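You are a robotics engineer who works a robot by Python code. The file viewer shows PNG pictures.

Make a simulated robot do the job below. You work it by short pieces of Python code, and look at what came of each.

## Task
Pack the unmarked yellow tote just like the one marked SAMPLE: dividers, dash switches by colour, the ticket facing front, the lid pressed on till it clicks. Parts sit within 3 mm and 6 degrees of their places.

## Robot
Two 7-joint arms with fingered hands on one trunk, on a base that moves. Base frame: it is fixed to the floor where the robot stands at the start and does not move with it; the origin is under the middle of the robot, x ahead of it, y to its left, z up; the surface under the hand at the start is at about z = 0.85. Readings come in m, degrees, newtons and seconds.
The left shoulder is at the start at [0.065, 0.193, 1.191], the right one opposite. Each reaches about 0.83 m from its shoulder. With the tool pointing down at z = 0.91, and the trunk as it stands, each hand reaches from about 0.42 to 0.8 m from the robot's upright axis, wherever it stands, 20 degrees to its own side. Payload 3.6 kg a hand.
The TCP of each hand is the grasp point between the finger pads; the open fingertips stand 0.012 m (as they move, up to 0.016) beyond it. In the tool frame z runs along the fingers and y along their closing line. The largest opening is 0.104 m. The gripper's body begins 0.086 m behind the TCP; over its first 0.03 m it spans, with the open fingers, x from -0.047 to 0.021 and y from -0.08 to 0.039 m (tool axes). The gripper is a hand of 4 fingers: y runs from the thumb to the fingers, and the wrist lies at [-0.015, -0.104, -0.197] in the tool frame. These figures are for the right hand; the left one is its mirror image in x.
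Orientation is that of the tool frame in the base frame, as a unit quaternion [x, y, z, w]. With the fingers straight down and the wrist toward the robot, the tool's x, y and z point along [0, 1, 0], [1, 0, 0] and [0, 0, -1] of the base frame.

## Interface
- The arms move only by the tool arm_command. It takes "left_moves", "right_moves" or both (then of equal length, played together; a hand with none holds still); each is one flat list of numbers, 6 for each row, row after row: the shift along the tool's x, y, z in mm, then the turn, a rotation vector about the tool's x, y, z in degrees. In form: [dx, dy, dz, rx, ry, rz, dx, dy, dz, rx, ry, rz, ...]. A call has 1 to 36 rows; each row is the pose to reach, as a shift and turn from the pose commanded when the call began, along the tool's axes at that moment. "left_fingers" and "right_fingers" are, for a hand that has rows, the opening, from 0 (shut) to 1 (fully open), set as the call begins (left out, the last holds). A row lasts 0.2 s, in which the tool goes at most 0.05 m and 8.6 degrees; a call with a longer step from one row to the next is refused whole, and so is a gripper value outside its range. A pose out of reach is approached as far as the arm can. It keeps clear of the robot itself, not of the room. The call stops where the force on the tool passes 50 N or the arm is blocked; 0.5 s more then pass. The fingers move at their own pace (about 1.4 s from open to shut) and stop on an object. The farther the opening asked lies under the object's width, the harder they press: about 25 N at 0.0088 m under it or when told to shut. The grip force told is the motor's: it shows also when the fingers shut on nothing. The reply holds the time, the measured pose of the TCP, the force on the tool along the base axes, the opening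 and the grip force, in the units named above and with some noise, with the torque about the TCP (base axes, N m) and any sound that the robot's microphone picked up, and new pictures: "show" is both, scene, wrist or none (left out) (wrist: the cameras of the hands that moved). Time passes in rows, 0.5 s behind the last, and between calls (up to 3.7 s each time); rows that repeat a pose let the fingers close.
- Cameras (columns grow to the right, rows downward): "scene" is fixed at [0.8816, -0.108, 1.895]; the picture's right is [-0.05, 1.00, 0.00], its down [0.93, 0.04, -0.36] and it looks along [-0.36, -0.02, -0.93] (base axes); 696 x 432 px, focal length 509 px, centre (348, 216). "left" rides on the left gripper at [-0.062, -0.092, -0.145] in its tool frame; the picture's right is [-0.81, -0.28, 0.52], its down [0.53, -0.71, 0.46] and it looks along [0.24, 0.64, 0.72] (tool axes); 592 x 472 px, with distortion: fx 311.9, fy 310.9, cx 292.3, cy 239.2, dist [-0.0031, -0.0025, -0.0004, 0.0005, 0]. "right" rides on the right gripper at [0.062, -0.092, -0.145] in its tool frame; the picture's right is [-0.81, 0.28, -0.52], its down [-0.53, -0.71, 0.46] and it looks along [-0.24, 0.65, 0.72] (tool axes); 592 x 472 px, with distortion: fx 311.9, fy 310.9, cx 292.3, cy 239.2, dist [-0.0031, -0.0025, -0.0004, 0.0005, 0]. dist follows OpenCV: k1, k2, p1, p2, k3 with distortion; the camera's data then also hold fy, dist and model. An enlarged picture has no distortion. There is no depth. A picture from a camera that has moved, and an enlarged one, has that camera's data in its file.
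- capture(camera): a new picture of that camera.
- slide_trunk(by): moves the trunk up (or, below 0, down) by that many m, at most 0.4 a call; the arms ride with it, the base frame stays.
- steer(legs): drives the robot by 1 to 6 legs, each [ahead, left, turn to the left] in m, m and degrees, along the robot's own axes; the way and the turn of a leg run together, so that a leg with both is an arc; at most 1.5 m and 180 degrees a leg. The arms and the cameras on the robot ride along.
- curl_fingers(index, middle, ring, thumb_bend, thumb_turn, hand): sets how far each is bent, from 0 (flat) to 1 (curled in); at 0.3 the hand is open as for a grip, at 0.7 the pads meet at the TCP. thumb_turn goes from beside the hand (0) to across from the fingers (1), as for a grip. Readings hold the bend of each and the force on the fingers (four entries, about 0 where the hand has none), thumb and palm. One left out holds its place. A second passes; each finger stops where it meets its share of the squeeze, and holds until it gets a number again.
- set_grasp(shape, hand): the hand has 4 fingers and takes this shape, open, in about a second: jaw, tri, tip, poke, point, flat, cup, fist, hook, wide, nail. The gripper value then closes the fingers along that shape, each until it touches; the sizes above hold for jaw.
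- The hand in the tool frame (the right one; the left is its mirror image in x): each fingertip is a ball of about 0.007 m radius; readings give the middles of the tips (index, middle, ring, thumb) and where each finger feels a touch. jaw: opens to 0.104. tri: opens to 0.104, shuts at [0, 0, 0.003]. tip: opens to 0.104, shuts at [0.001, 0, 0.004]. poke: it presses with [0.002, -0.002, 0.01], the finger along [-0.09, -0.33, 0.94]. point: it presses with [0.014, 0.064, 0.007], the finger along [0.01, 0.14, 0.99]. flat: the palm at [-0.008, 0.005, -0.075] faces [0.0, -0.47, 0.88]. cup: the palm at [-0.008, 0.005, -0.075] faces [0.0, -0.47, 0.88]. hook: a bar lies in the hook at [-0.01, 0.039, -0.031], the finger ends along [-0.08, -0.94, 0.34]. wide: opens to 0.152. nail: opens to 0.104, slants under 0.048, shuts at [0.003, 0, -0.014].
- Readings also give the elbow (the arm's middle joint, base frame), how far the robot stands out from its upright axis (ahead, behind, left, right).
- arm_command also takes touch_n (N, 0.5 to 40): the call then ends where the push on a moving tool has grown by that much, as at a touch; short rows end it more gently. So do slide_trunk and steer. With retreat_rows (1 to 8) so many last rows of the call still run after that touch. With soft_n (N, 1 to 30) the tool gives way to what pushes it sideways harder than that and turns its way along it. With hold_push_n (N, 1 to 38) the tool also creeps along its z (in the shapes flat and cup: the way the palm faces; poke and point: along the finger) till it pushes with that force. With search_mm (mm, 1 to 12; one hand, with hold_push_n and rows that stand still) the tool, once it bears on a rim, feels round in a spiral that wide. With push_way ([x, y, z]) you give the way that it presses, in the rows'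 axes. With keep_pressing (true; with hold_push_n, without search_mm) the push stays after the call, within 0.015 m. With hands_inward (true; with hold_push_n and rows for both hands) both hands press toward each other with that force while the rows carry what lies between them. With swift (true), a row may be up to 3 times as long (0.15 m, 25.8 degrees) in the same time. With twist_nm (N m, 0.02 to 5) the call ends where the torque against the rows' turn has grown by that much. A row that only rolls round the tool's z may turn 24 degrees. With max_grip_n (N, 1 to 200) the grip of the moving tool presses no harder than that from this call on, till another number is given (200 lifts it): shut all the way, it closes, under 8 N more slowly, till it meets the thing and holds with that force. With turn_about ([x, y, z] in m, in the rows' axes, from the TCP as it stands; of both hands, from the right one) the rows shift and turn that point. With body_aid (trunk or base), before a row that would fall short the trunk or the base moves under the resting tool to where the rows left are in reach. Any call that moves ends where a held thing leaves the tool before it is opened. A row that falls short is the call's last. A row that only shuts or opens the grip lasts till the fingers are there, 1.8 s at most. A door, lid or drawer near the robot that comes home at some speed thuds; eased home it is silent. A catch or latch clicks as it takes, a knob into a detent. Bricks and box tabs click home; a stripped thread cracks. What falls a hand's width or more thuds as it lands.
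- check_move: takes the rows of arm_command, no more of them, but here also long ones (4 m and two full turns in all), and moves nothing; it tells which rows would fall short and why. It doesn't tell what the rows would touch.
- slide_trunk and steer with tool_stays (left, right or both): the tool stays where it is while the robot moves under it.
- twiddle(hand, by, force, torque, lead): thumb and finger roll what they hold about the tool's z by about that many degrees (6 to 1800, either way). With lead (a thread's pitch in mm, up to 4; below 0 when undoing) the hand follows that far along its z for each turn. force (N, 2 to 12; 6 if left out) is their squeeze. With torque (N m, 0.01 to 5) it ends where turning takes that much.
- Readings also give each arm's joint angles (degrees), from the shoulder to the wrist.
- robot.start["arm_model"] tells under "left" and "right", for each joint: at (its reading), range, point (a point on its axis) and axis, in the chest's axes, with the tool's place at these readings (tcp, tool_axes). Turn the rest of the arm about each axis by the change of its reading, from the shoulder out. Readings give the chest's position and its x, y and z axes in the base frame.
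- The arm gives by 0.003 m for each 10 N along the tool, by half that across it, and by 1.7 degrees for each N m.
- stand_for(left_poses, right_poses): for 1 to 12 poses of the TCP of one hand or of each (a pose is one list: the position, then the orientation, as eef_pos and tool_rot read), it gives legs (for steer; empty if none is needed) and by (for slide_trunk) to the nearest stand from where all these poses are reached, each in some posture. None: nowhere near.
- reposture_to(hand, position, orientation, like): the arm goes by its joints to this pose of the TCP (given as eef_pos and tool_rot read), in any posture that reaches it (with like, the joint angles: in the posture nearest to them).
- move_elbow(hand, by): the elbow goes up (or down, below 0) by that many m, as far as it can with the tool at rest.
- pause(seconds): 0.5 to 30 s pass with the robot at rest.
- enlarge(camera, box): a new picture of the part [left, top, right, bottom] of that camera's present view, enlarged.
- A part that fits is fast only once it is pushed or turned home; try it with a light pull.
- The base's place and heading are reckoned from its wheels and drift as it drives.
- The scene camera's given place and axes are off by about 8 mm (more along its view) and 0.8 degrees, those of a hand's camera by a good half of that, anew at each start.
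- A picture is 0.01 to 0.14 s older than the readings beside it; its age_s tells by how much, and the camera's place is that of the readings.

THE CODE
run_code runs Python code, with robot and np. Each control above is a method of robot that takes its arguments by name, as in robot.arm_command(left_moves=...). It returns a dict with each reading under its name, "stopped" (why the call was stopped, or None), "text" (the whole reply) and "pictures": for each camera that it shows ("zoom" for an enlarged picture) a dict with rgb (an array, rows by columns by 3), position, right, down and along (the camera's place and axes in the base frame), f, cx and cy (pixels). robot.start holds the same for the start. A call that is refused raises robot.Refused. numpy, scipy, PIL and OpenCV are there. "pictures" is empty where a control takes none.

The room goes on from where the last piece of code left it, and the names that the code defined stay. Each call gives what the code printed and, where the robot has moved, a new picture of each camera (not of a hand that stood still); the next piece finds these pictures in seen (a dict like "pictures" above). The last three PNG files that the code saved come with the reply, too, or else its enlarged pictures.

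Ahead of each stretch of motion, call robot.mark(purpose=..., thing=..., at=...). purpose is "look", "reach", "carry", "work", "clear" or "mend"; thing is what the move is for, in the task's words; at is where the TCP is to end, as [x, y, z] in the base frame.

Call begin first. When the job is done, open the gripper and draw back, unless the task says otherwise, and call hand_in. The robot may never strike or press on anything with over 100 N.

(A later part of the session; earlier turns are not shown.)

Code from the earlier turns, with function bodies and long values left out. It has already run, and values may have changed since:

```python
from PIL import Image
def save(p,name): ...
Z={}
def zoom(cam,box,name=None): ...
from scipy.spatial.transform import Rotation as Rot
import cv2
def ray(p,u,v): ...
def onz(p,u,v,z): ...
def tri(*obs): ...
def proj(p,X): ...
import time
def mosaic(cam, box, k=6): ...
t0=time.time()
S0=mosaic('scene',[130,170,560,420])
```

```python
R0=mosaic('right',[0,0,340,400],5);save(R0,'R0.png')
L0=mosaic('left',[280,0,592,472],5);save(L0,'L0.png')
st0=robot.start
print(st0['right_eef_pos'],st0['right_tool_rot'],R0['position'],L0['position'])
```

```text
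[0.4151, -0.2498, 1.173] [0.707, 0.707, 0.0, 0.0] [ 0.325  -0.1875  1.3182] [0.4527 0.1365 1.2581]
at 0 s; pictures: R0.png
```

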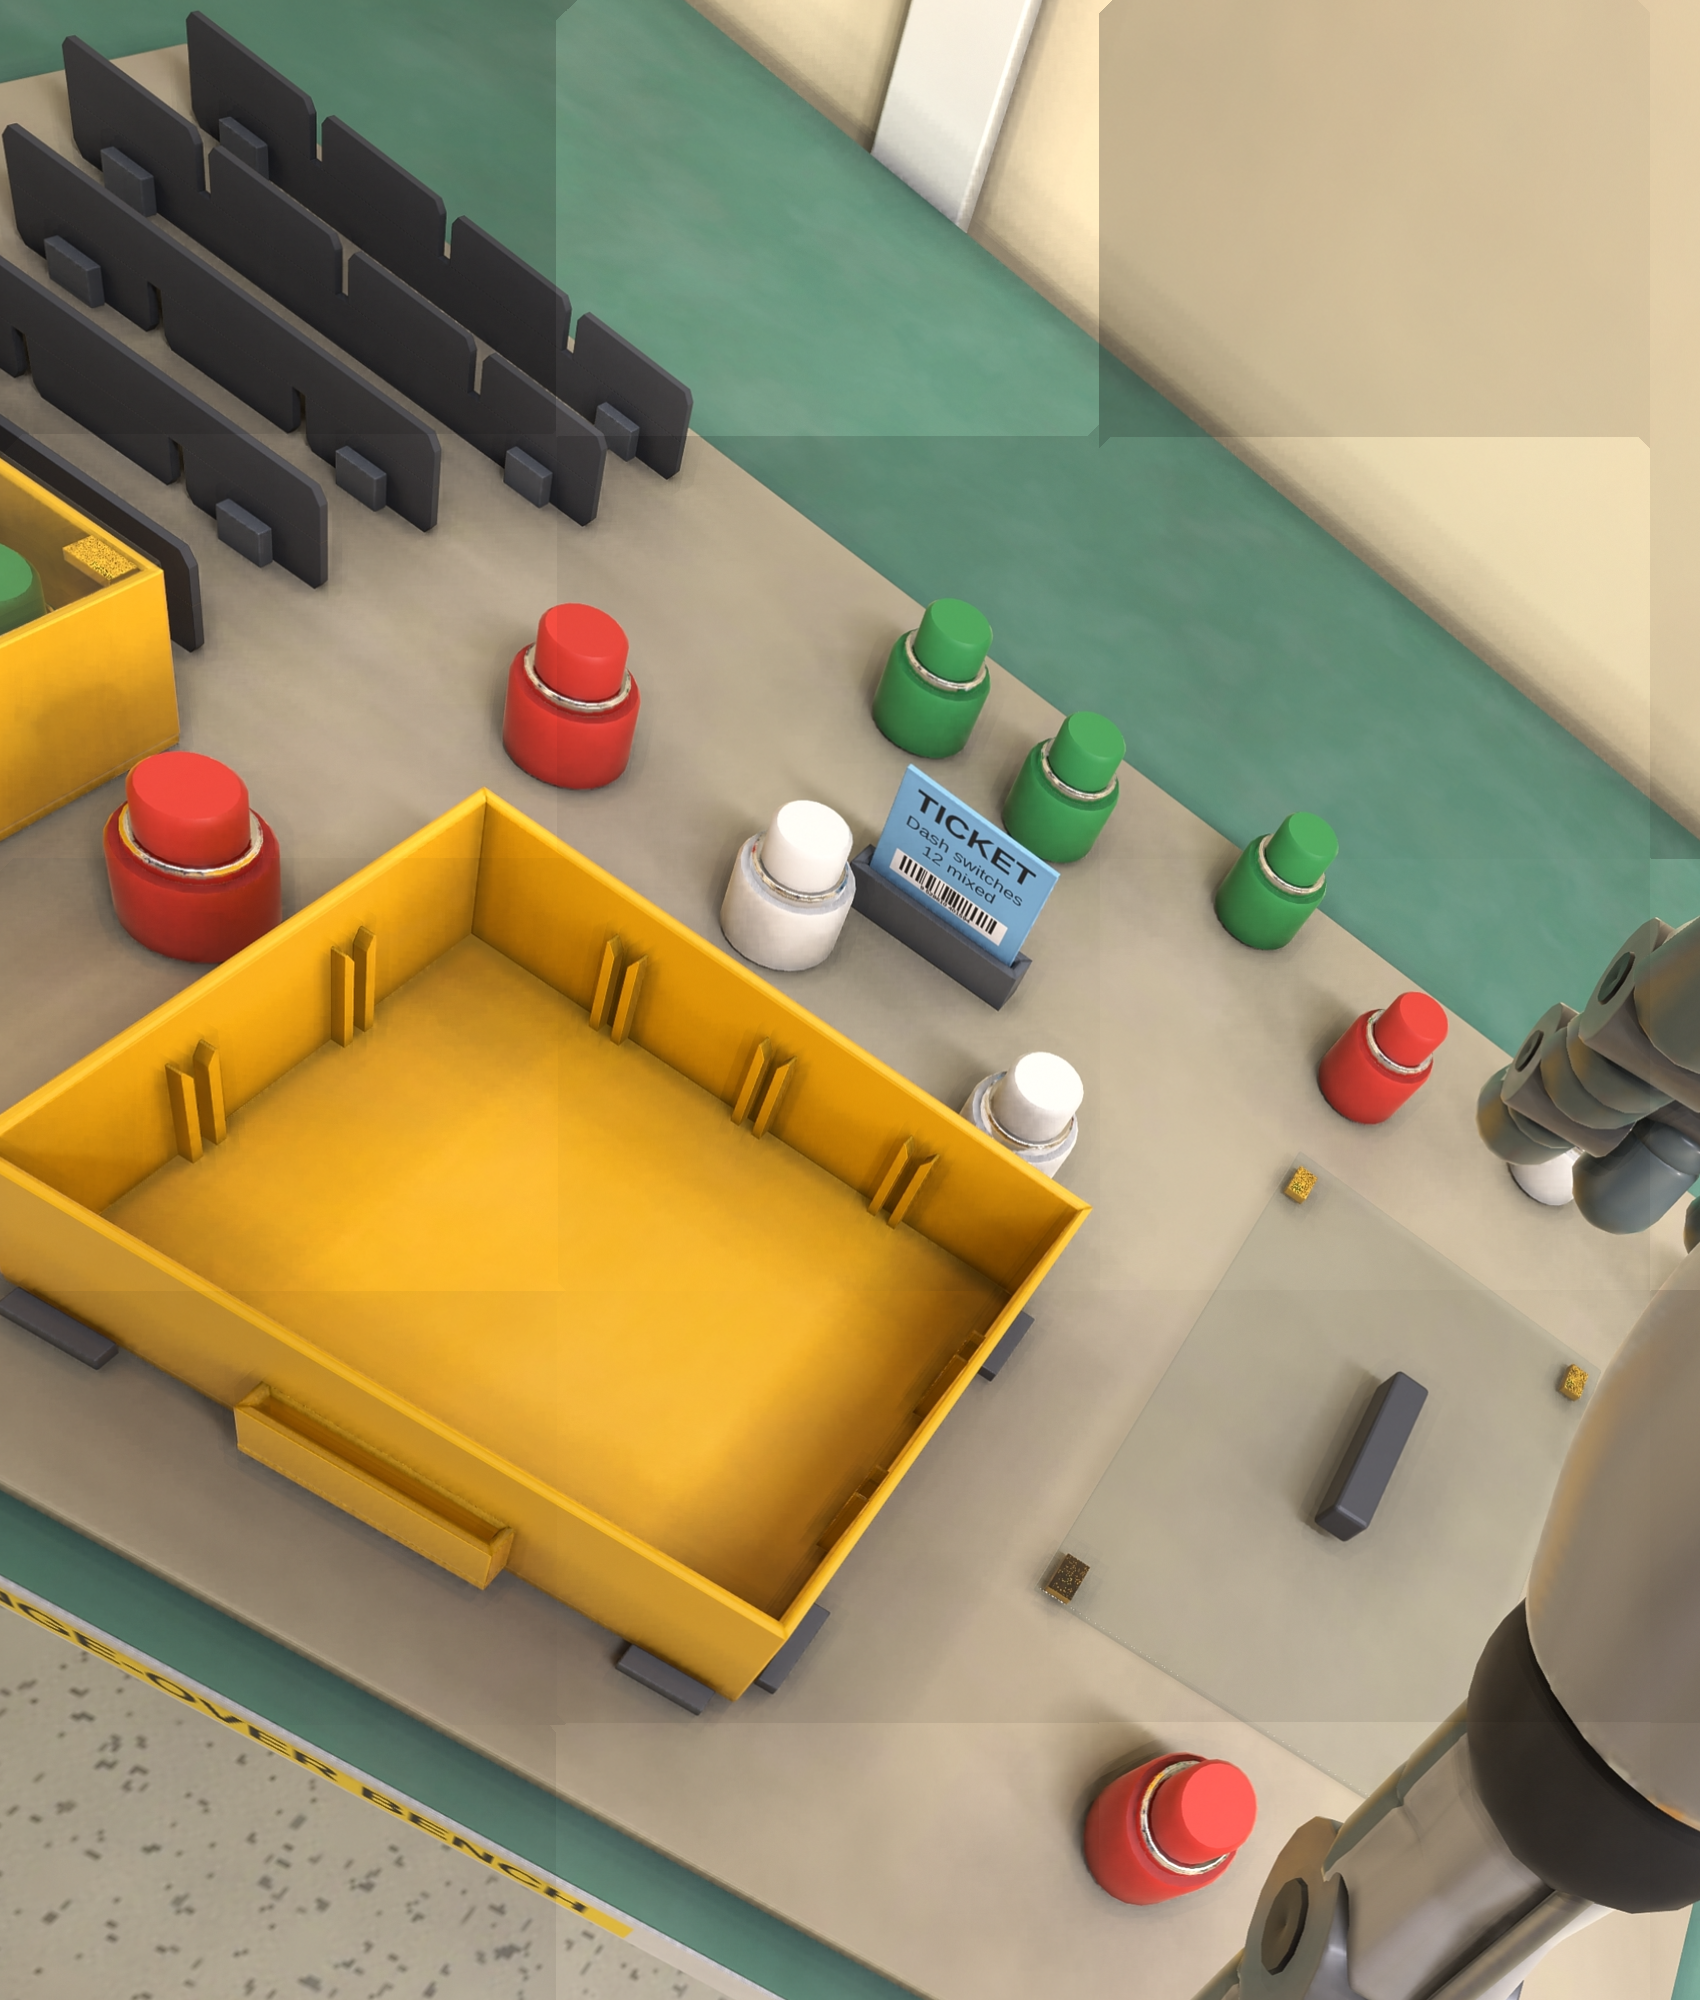

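View /workdir/runs/start0/R0.png

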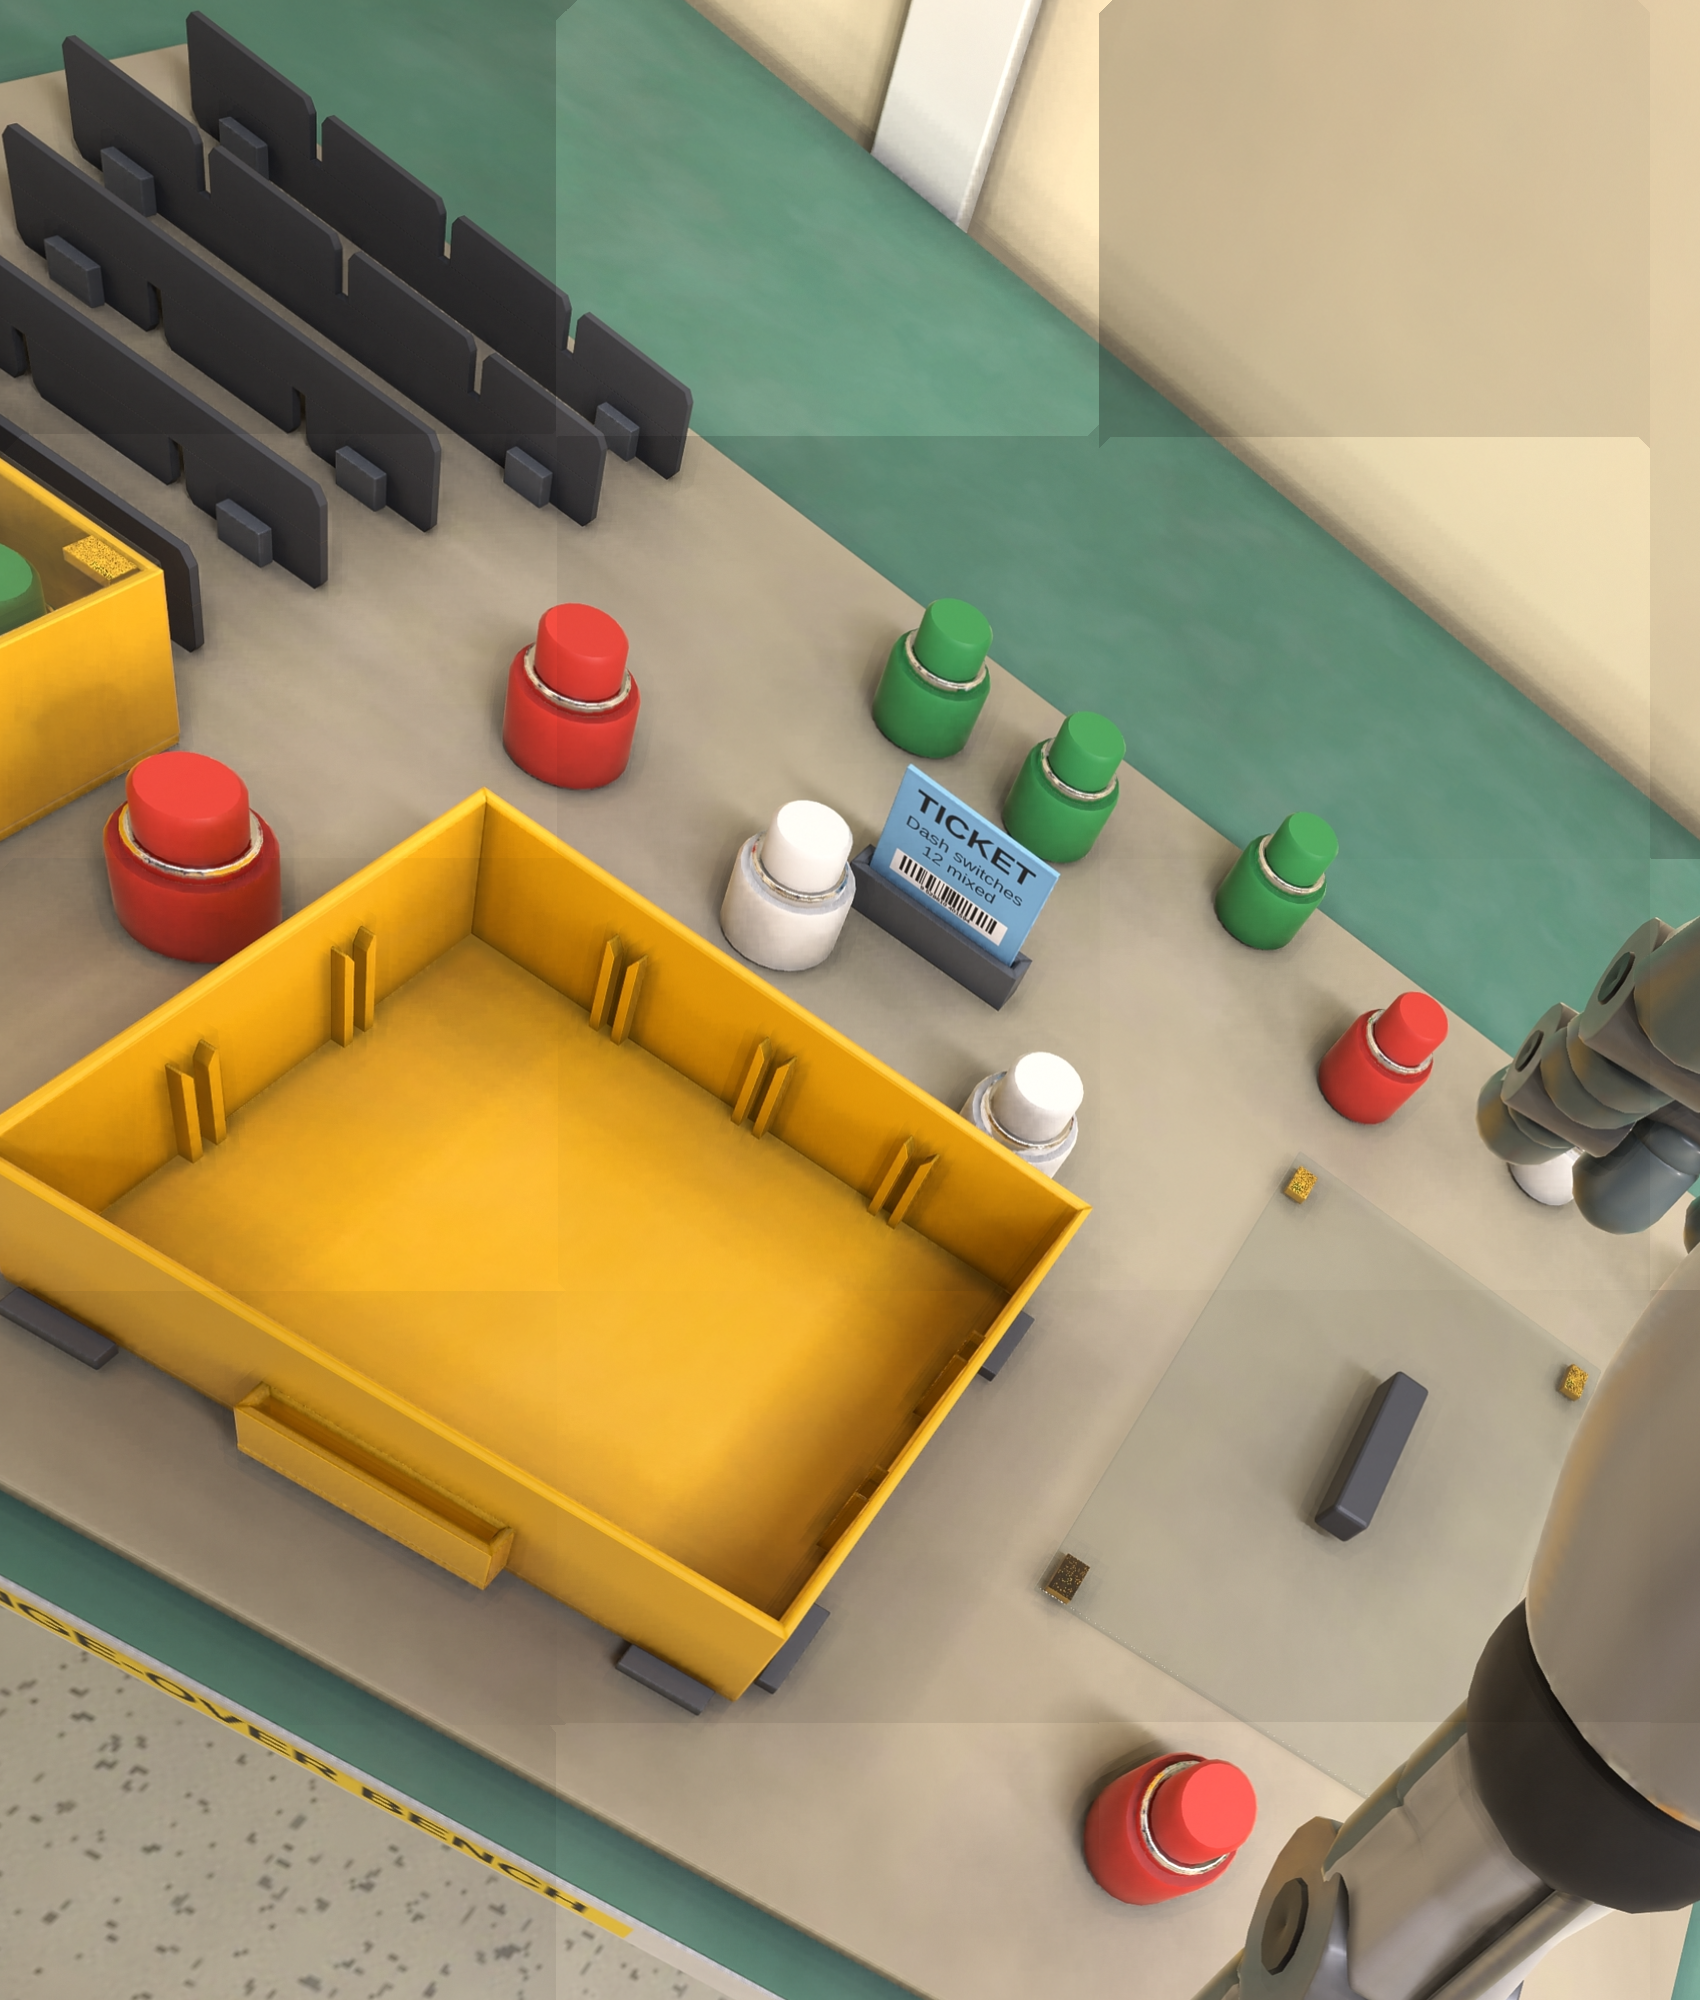

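View /workdir/runs/start0/L0.png

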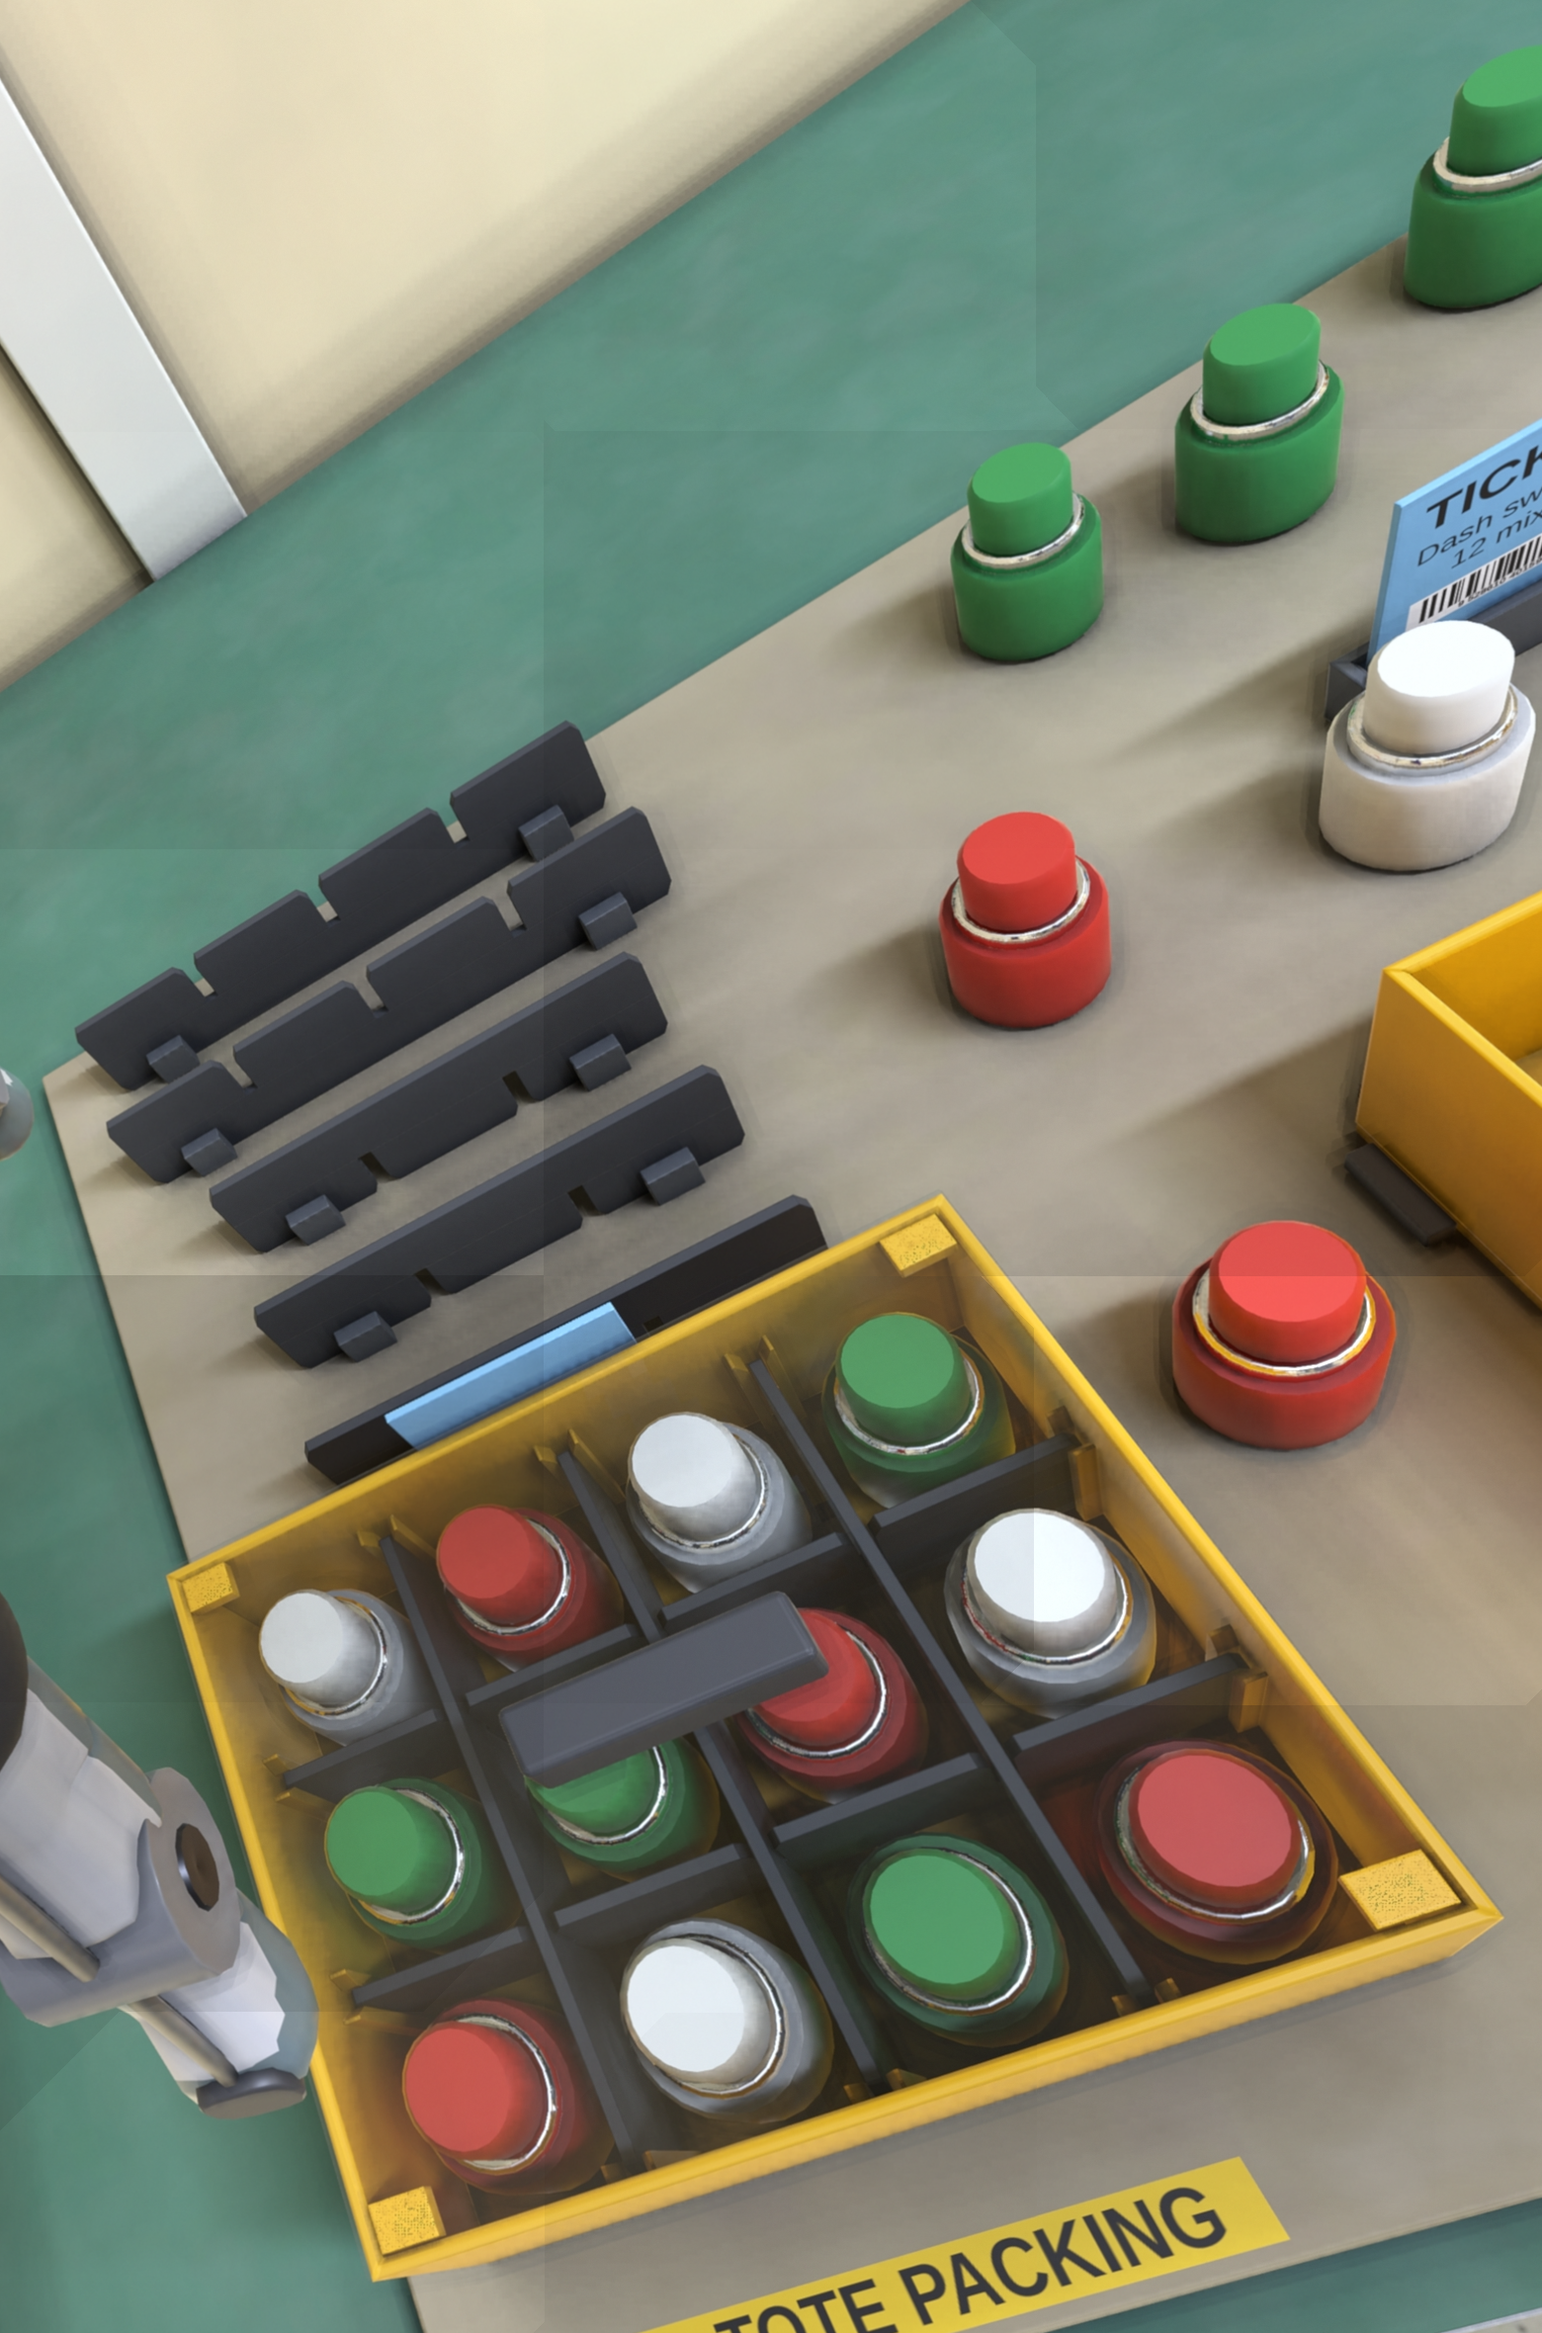

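```python
from scipy.optimize import least_squares
k=2580/2520
oS={'T--':(1062,124),'T-+':(1601,179),'T++':(1568,570),'T+-':(1004,508),'S--':(1848,201),'S-+':(2401,256),'S++':(2410,659),'S+-':(1830,594),
'r1':(741,163),'r2':(1708,481),'r3':(1630,809),'r4':(754,984),'w1':(282,652),'w2':(1086,636),'w3':(1373,747),'w4':(480,1033),'g1':(214,921),'g2':(951,1146),'g3':(1219,1081),'g4':(1399,1113),
'tk+':(1337,820),'tk-':(1169,802),'B--':(322,30),'B+-':(41,1134),'B++':(2414,1419),'lp++':(809,825),'lp+-':(440,780),'hd':(660,548),'Tb++':(1554,620),'Sb+-':(1801,642)}
oS={a:(b[0]*k,b[1]*k) for a,b in oS.items()}
oR={'T++':(485,788),'T+-':(1092,1208),'T--':(784,1638),'S+-':(163,570),'r1':(1219,1805),'r2':(186,788),'r3':(584,633),'r4':(1420,1016),'w2':(1048,1080),'w3':(814,827),'g2':(1313,836),'g3':(1096,735),'g4':(957,622),'tk+':(910,766),'tk-':(1059,876),'lp++':(1302,1181),'lp+-':(1576,1379),'hd':(1382,1451),'Sb+-':(179,743)}
oL={'T++':(1402,982),'S+-':(951,1207),'S++':(168,1594),'S-+':(378,2307),'S--':(1521,1939),'r2':(1305,1286),'r3':(1028,857),'w3':(1462,667),'g4':(1033,478),'g3':(1280,338),'tk+':(1413,508),'B++':(43,1090),'Tb++':(1372,1139)}
def camR(p):
    M=np.stack([p['right'],p['down'],p['along']],1);U,_,Vt=np.linalg.svd(M);return U@Vt
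def adj(p,d):
    # d: shift (m) and turn (rad) in the camera's own axes
    M=camR(p);M2=M@Rot.from_rotvec(d[3:]).as_matrix()
    q=dict(p);q.update(position=np.asarray(p['position'])+M@d[:3],right=M2[:,0],down=M2[:,1],along=M2[:,2]);return q
def R2(a): return np.array([[np.cos(a),-np.sin(a)],[np.sin(a),np.cos(a)]])
SW=['r1','r2','r3','r4','w1','w2','w3','w4','g1','g2','g3','g4']
def unpack(x):
    P={};c=x[:18].reshape(3,6);tx,ty,ta,sx,sy,sa,a,b,zr,zs,zb=x[18:29]
    for nm,(cx,cy,an) in (('T',(tx,ty,ta)),('S',(sx,sy,sa))):
        for s1 in '+-':
            for s2 in '+-':
                xy=np.array([cx,cy])+R2(an)@[a*int(s1+'1'),b*int(s2+'1')]
                P[nm+s1+s2]=np.r_[xy,zr];P[nm+'b'+s1+s2]=np.r_[xy,zb]
    i=29
    for n in SW: P[n]=np.r_[x[i:i+2],zs];i+=2
    for n in ['B--','B+-','B++']: P[n]=np.r_[x[i:i+2],zb];i+=2
    for n in ['tk+','tk-','lp++','lp+-','hd']: P[n]=x[i:i+3];i+=3
    return c,P
x0=np.r_[np.zeros(18),.527,-.111,-.06,.545,.169,-.06,.074,.098,.915,.91,.86]
for n in SW: x0=np.r_[x0,onz(S0,*oS[n],.91)[:2]]
for n in ['B--','B+-','B++']: x0=np.r_[x0,onz(S0,*oS[n],.86)[:2]]
for n in ['tk+','tk-','lp++','lp+-','hd']: x0=np.r_[x0,onz(S0,*oS[n],.9)]
def res(x):
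    c,P=unpack(x);r=[]
    for p,o,d in zip((S0,R0,L0),(oS,oR,oL),c):
        q=adj(p,d)
        for n,uv in o.items(): r+=list((proj(q,P[n])-uv)/1.5)
    r+=list(c[0]/[.005,.005,.01,.008,.008,.008])+list(c[1]/[.003,.003,.003,.005,.005,.005])+list(c[2]/[.003,.003,.003,.005,.005,.005])
    return np.array(r)
sol=least_squares(res,x0,x_scale=0.001);c,P=unpack(sol.x)
print('rms',np.sqrt(np.mean(sol.fun**2))*1.5, 'max',np.abs(sol.fun).max()*1.5)
print(c*[1000,1000,1000,57.3,57.3,57.3]);print(sol.x[18:29],np.degrees(sol.x[[20,23]]))
print('sd',np.sqrt(np.diag(np.linalg.inv(sol.jac.T@sol.jac)))[18:29])
for n in P: print(n,P[n])
S0c,R0c,L0c=[adj(p,d) for p,d in zip((S0,R0,L0),c)]
```

```text
rms 1.0365083567692122 max 2.870506915239048
[[  4.6704  -1.9435 -11.0596   0.257   -0.2659   0.0087]
 [ -0.7141   0.6761   4.5423   0.0176   0.3258  -0.0218]
 [ -0.2821  -0.3291  -3.4289   0.2617  -0.1851   0.1291]]
[ 0.5248 -0.1135 -0.0684  0.5422  0.1678 -0.0655  0.0729  0.0968  0.9285  0.9163  0.8637] [-3.9169 -3.7544]
sd [0.0023 0.0022 0.0033 0.0024 0.0027 0.0032 0.0006 0.0009 0.004  0.0041 0.0046]
T++ [ 0.6042 -0.0219  0.9285]
Tb++ [ 0.6042 -0.0219  0.8637]
T+- [ 0.5909 -0.2151  0.9285]
Tb+- [ 0.5909 -0.2151  0.8637]
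T-+ [ 0.4587 -0.0119  0.9285]
Tb-+ [ 0.4587 -0.0119  0.8637]
T-- [ 0.4455 -0.2051  0.9285]
Tb-- [ 0.4455 -0.2051  0.8637]
S++ [0.6212 0.2597 0.9285]
Sb++ [0.6212 0.2597 0.8637]
S+- [0.6086 0.0664 0.9285]
Sb+- [0.6086 0.0664 0.8637]
S-+ [0.4758 0.2692 0.9285]
Sb-+ [0.4758 0.2692 0.8637]
S-- [0.4631 0.076  0.9285]
Sb-- [0.4631 0.076  0.8637]
r1 [ 0.461  -0.322   0.9163]
r2 [0.5655 0.0267 0.9163]
r3 [ 0.6812 -0.      0.9163]
r4 [ 0.7515 -0.2845  0.9163]
w1 [ 0.6488 -0.4575  0.9163]
w2 [ 0.6311 -0.1847  0.9163]
w3 [ 0.6649 -0.0853  0.9163]
w4 [ 0.7715 -0.3718  0.9163]
g1 [ 0.7398 -0.4645  0.9163]
g2 [ 0.7995 -0.2162  0.9163]
g3 [ 0.775  -0.132   0.9163]
g4 [ 0.7824 -0.0727  0.9163]
B-- [ 0.39   -0.5027  0.8637]
B+- [ 0.8055 -0.5295  0.8637]
B++ [0.858  0.2618 0.8637]
tk+ [ 0.6935 -0.097   0.9344]
tk- [ 0.6897 -0.1524  0.9341]
lp++ [ 0.6906 -0.2802  0.8695]
lp+- [ 0.6808 -0.411   0.87  ]
hd [ 0.5979 -0.3408  0.8858]
at 0 s; pictures: none, as the robot has not moved
```

```python
from PIL import ImageDraw
def crop(p,box,s=2,name=None,grid=50,lines=None,gamma=1.0):
    l,t,r,b=box
    a=np.asarray(p['rgb']).astype(np.uint8)
    if gamma!=1: a=(255*(a/255.)**gamma).astype(np.uint8)
    im=Image.fromarray(a).crop(box).resize((int((r-l)*s),int((b-t)*s)),Image.BICUBIC)
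    d=ImageDraw.Draw(im)
    if grid:
        for u in range(-(-l//grid)*grid,r,grid): d.line([((u-l+.5)*s,0),((u-l+.5)*s,8)],fill=(0,255,255));d.text(((u-l)*s+2,8),str(u),fill=(0,255,255))
        for v in range(-(-t//grid)*grid,b,grid): d.line([(0,(v-t+.5)*s),(8,(v-t+.5)*s)],fill=(0,255,255));d.text((10,(v-t)*s-4),str(v),fill=(0,255,255))
    for L in (lines or []):
        uv=(proj(p,np.array(L))-[l,t]+.5)*s
        d.line([tuple(x) for x in uv],fill=(255,0,255),width=1)
    if name: im.save(name)
    return im
crop(S0c,(1780,1080,2440,1380),2,'a.png',gamma=.6)
crop(R0c,(300,880,700,1080),3,'b.png')
crop(R0c,(200,1350,560,1620),3,'c.png')
```

```text
at 0 s; pictures: a.png, b.png, c.png
```

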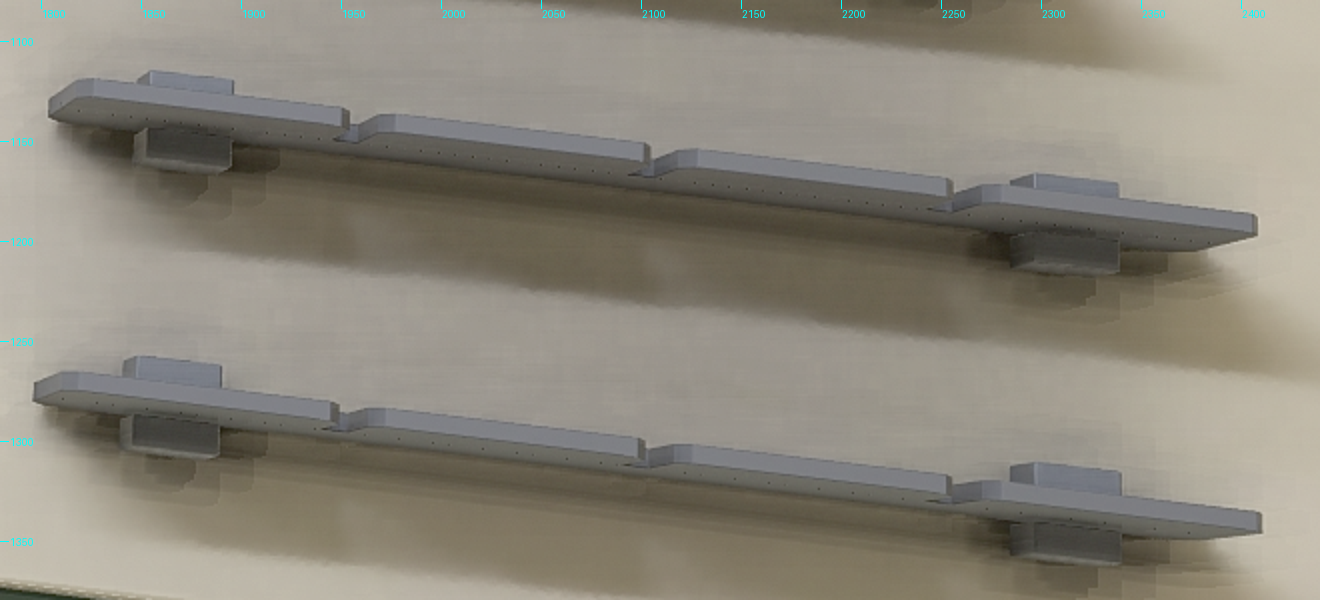

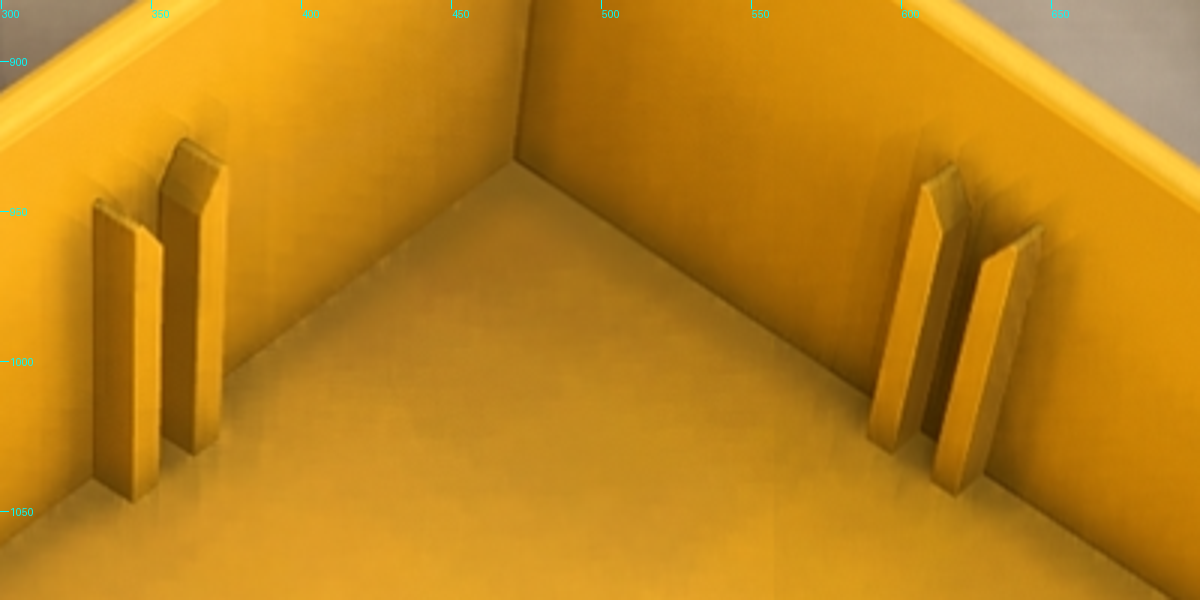

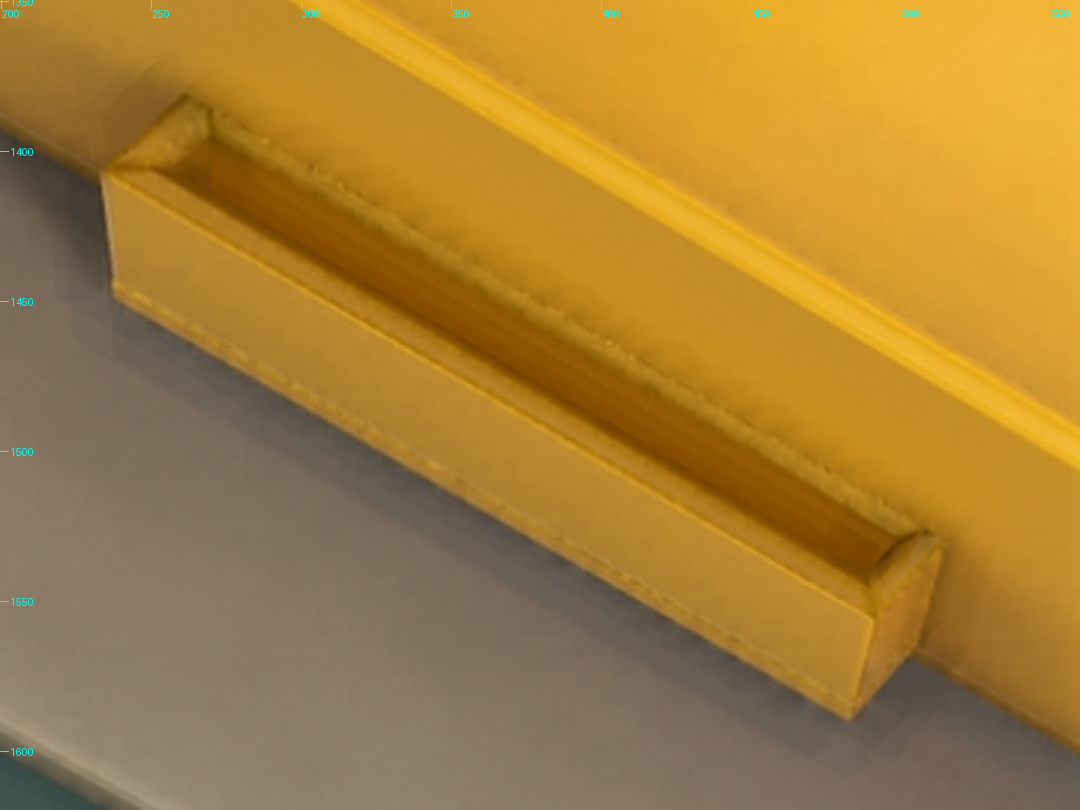

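```python
TO=np.r_[sol.x[18:20],sol.x[28]];TA=sol.x[20]
def RZ(a): return Rot.from_euler('z',a).as_matrix()
def loc(X): return (np.asarray(X)-TO)@RZ(TA)*1000
def wor(x): return TO+np.asarray(x,float)@RZ(TA).T/1000
def onp(p,u,v,ax,val):
    o,d=ray(p,u,v);o=loc(o);d=d@RZ(TA);return o+d*(val-o[ax])/d[ax]
np.set_printoptions(precision=1)
b=lambda u,v:(300+u/3-.5,880+v/3-.5)
print('inner corner on z=2,3',onp(R0c,*b(514,158),2,2),onp(R0c,*b(514,158),2,3))
for uv in [(93,478),(133,503),(159,487),(195,456),(219,440),(867,438),(892,455),(932,480),(956,496),(986,474)]: print('ribfoot',onp(R0c,*b(*uv),2,3))
for uv in [(140,224),(162,244),(200,212),(226,166)]: print('ribtop',onp(R0c,*b(*uv),1,88.5))
for uv in [(924,180),(942,232),(981,264),(1016,245)]: print('ribtop',onp(R0c,*b(*uv),0,64.5))
for uv in [(192,1162),(216,1145),(741,1128),(754,1133),(877,1215),(891,1226)]: print('ribfoot',onp(R0c,*uv,2,3))
c_=lambda u,v:(200+u/3-.5,1350+v/3-.5)
for uv in [(188,95),(941,540),(916,650)]: print('pocket wall',onp(R0c,*c_(*uv),0,-72.9))
for uv in [(101,174),(876,618),(113,297),(850,720)]: print('pocket front',onp(R0c,*c_(*uv),0,-83),onp(R0c,*c_(*uv),0,-85))
a_=lambda u,v:(1780+u/2-.5,1080+v/2-.5)
print('D5',*[loc(tri((S0c,*a_(*s)),(R0c,*r),(L0c,*l))[0]) for s,r,l in [((60,381),(684,390),(577,731)),((1255,522),(192,12),(82,1041)),((637,447),(437,206),(332,884))]])
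print('D4',*[loc(tri((S0c,*a_(*s)),(R0c,*r),(L0c,*l))[0]) for s,r,l in [((80,87),(597,428),(644,817)),((1250,224),(69,37),(114,1135)),((644,152),(333,239),(378,978))]])
for n in SW: print(n,loc(P[n]))
for n in ['tk+','tk-','lp++','lp+-','hd','S++','S--']: print(n,loc(P[n]))
for n,uvs in {'D5':[(675,478),(692,402)],'D4':[(587,526),(596,517),(605,442)],'D3':[(430,531),(440,450)],'D2':[(320,587),(328,500)],'D1':[(195,651)]}.items():
    print(n,onp(R0c,*uvs[0],2,0))
print('sample ticket top',loc(tri((S0c,2044*k,615*k),(L0c,620,1319))[0]),loc(tri((S0c,2216*k,632*k),(L0c,390,1433))[0]))
print('sample handle',loc(tri((S0c,2136*k,403*k),(L0c,665,1700))[0]))
print('sample switch',loc(tri((S0c,1912*k,283*k),(L0c,1232,1841))[0]),loc(tri((S0c,2322*k,586*k),(L0c,308,1657))[0]))
print('sample pad',loc(tri((S0c,1874*k,221*k),(L0c,1416,1911))[0]),loc(tri((S0c,2380*k,636*k),(L0c,210,1603))[0]))
np.set_printoptions(precision=4)
crop(S0c,(1660,430,1820,620),4,'a.png')
crop(R0c,(480,580,680,810),3,'b.png')
```

```text
inner corner on z=2,3 [71.3 94.9  2. ] [70.7 94.5  3. ]
ribfoot [19.1 94.3  3. ]
ribfoot [19.2 90.4  3. ]
ribfoot [21.8 90.1  3. ]
ribfoot [26.3 90.4  3. ]
ribfoot [28.9 90.2  3. ]
ribfoot [66.6 52.9  3. ]
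ribfoot [66.6 50.1  3. ]
ribfoot [66.8 45.8  3. ]
ribfoot [66.8 43.2  3. ]
ribfoot [70.7 42.8  3. ]
ribtop [17.4 88.5 51.5]
ribtop [19.7 88.5 46.1]
ribtop [23.8 88.5 46.8]
ribtop [26.5 88.5 51. ]
ribtop [64.5 51.7 50.8]
ribtop [64.5 49.1 45.3]
ribtop [64.5 45.  44.5]
ribtop [64.5 42.3 50.5]
ribfoot [-28.6  90.5   3. ]
ribfoot [-21.8  90.3   3. ]
ribfoot [66.5  1.2  3. ]
ribfoot [67.5 -2.5  3. ]
ribfoot [ 67.6 -46.    3. ]
ribfoot [ 67.1 -51.4   3. ]
pocket wall [-72.9  31.5  31.7]
pocket wall [-72.9 -31.4  31.4]
pocket wall [-72.9 -31.8   2. ]
pocket front [-83.   29.1  40.1] [-85.   26.9  47.7]
pocket front [-83.  -33.1  42. ] [-85.  -34.1  49.5]
pocket front [-83.   29.4  13.2] [-85.   27.2  21.2]
pocket front [-83.  -33.1  13.9] [-85.  -34.1  21.9]
D5 [278.3 181.7  39.1] [277.8 364.7  39.2] [275.8 270.2  41. ]
D4 [233.4 181.9  40.8] [233.1 364.4  39.5] [231.4 270.5  41.3]
r1 [ -49.4 -212.3   52.6]
r2 [ 31.1 142.6  52.6]
r3 [148.3 123.9  52.6]
r4 [ 237.8 -155.1   52.6]
w1 [ 147.2 -334.7   52.6]
w2 [110.9 -63.8  52.6]
w3 [137.8  37.7  52.6]
w4 [ 263.8 -240.9   52.6]
g1 [ 238.5 -335.5   52.6]
g2 [281.1 -83.7  52.6]
g3 [250.8  -1.4  52.6]
g4 [254.2  58.4  52.6]
tk+ [167.2  28.   70.6]
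tk- [167.1 -27.5  70.3]
lp++ [ 176.7 -155.     5.8]
lp+- [ 176.  -286.2    6.2]
hd [  88.4 -221.8   22. ]
S++ [ 70.7 378.9  64.8]
S-- [-74.5 184.8  64.8]
D5 [280.9 182.2  -0. ]
D4 [234.1 182.5   0. ]
D3 [189.5 205.9   0. ]
D2 [144.5 205.9   0. ]
D1 [ 99.2 205.9   0. ]
sample ticket top [ 74.4 253.7  80.4] [ 74.  309.5  81.6]
sample handle [ -2.  281.   85.1]
sample switch [-49.4 209.7  55.3] [ 45.8 353.2  55. ]
sample pad [-67.4 194.1  64.8] [ 64.1 369.2  64.5]
at 0 s; pictures: a.png, b.png
```

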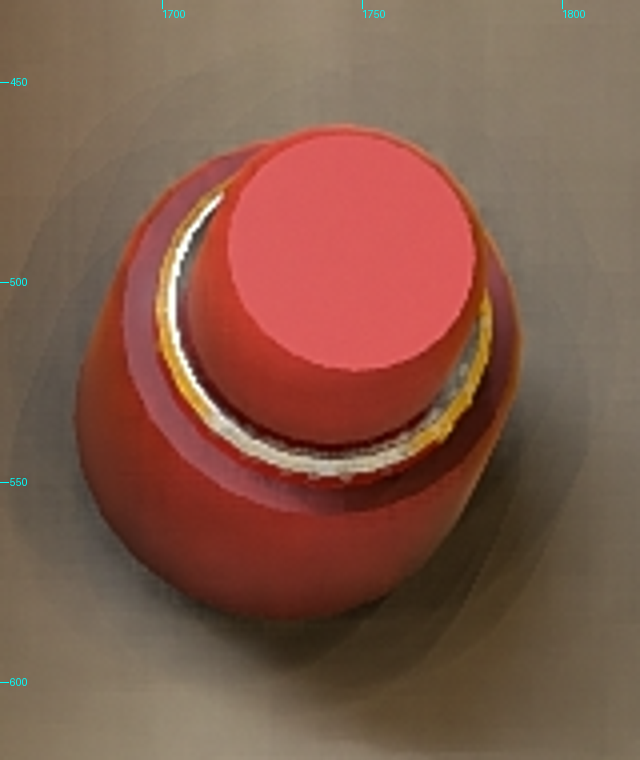

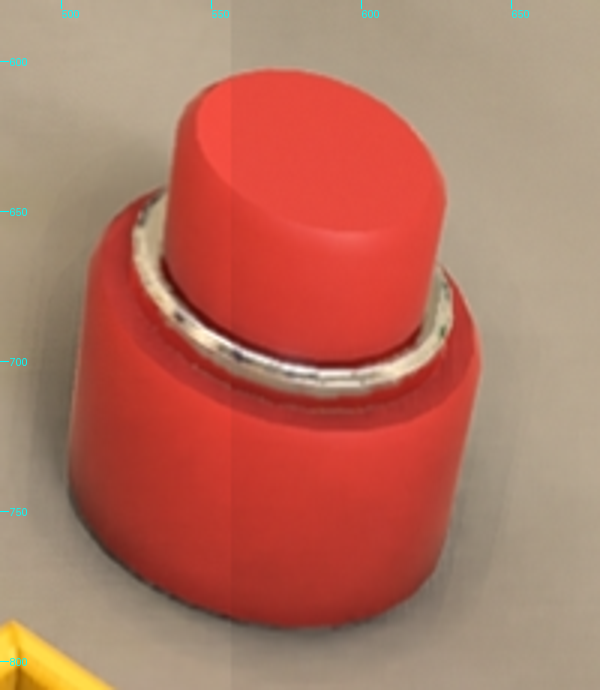

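```python
def Rdown(yaw,deg=True):
    # fingers straight down; yaw is the heading of the tool's y axis
    return RZ(np.radians(yaw))@np.array([[0,1,0],[1,0,0],[0,0,-1.]])
def pose7(X,R): return [float(v) for v in np.r_[X,Rot.from_matrix(R).as_quat()]]
YA=np.degrees(TA)
r=robot.capture(camera='left');print(r['text']);print(r.keys())
def sf(**kw):
    r=robot.stand_for(**kw);return r['text']
tests={'D5':(wor([279,273,33]),YA),'D4':(wor([234,273,33]),YA),'D3':(wor([189,273,33]),YA),'L+':(wor([24,0,36]),YA),'L-':(wor([-24,0,36]),YA),'Lup':(wor([-24,0,110]),YA),
'S-':(wor([0,-48,36]),YA-90),'S+':(wor([0,48,36]),YA-90),'Sup':(wor([0,-48,110]),YA-90)}
for n,(X,y) in tests.items(): print(n,X,sf(left_poses=[pose7(X,Rdown(y))]))
print('all',sf(left_poses=[pose7(X,Rdown(y)) for X,y in tests.values()]))
```

```text
taken
dict_keys(['stopped', 'text', 'taken', 'pictures'])
D5 [0.8218 0.1398 0.8967] legs: [[0.225, 0.0, 0.0]]
by: 0.0
D4 [0.7769 0.1429 0.8967] legs: [[0.15, 0.0, 0.0]]
by: 0.0
D3 [0.732  0.1459 0.8967] legs: [[0.075, 0.0, 0.0]]
by: -0.1
L+ [ 0.5488 -0.1152  0.8997] legs: []
by: 0.0
L- [ 0.5009 -0.1119  0.8997] legs: []
by: 0.0
Lup [ 0.5009 -0.1119  0.9737] legs: []
by: 0.0
S- [ 0.5215 -0.1614  0.8997] legs: [[0.075, 0.0, 0.0]]
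by: 0.0
S+ [ 0.5281 -0.0656  0.8997] legs: [[0.075, 0.0, 0.0]]
by: 0.0
Sup [ 0.5215 -0.1614  0.9737] legs: [[0.075, 0.0, 0.0]]
by: 0.0
all legs: [[0.15, 0.0, 0.0]]
by: -0.1
at 0 s; pictures: scene
```

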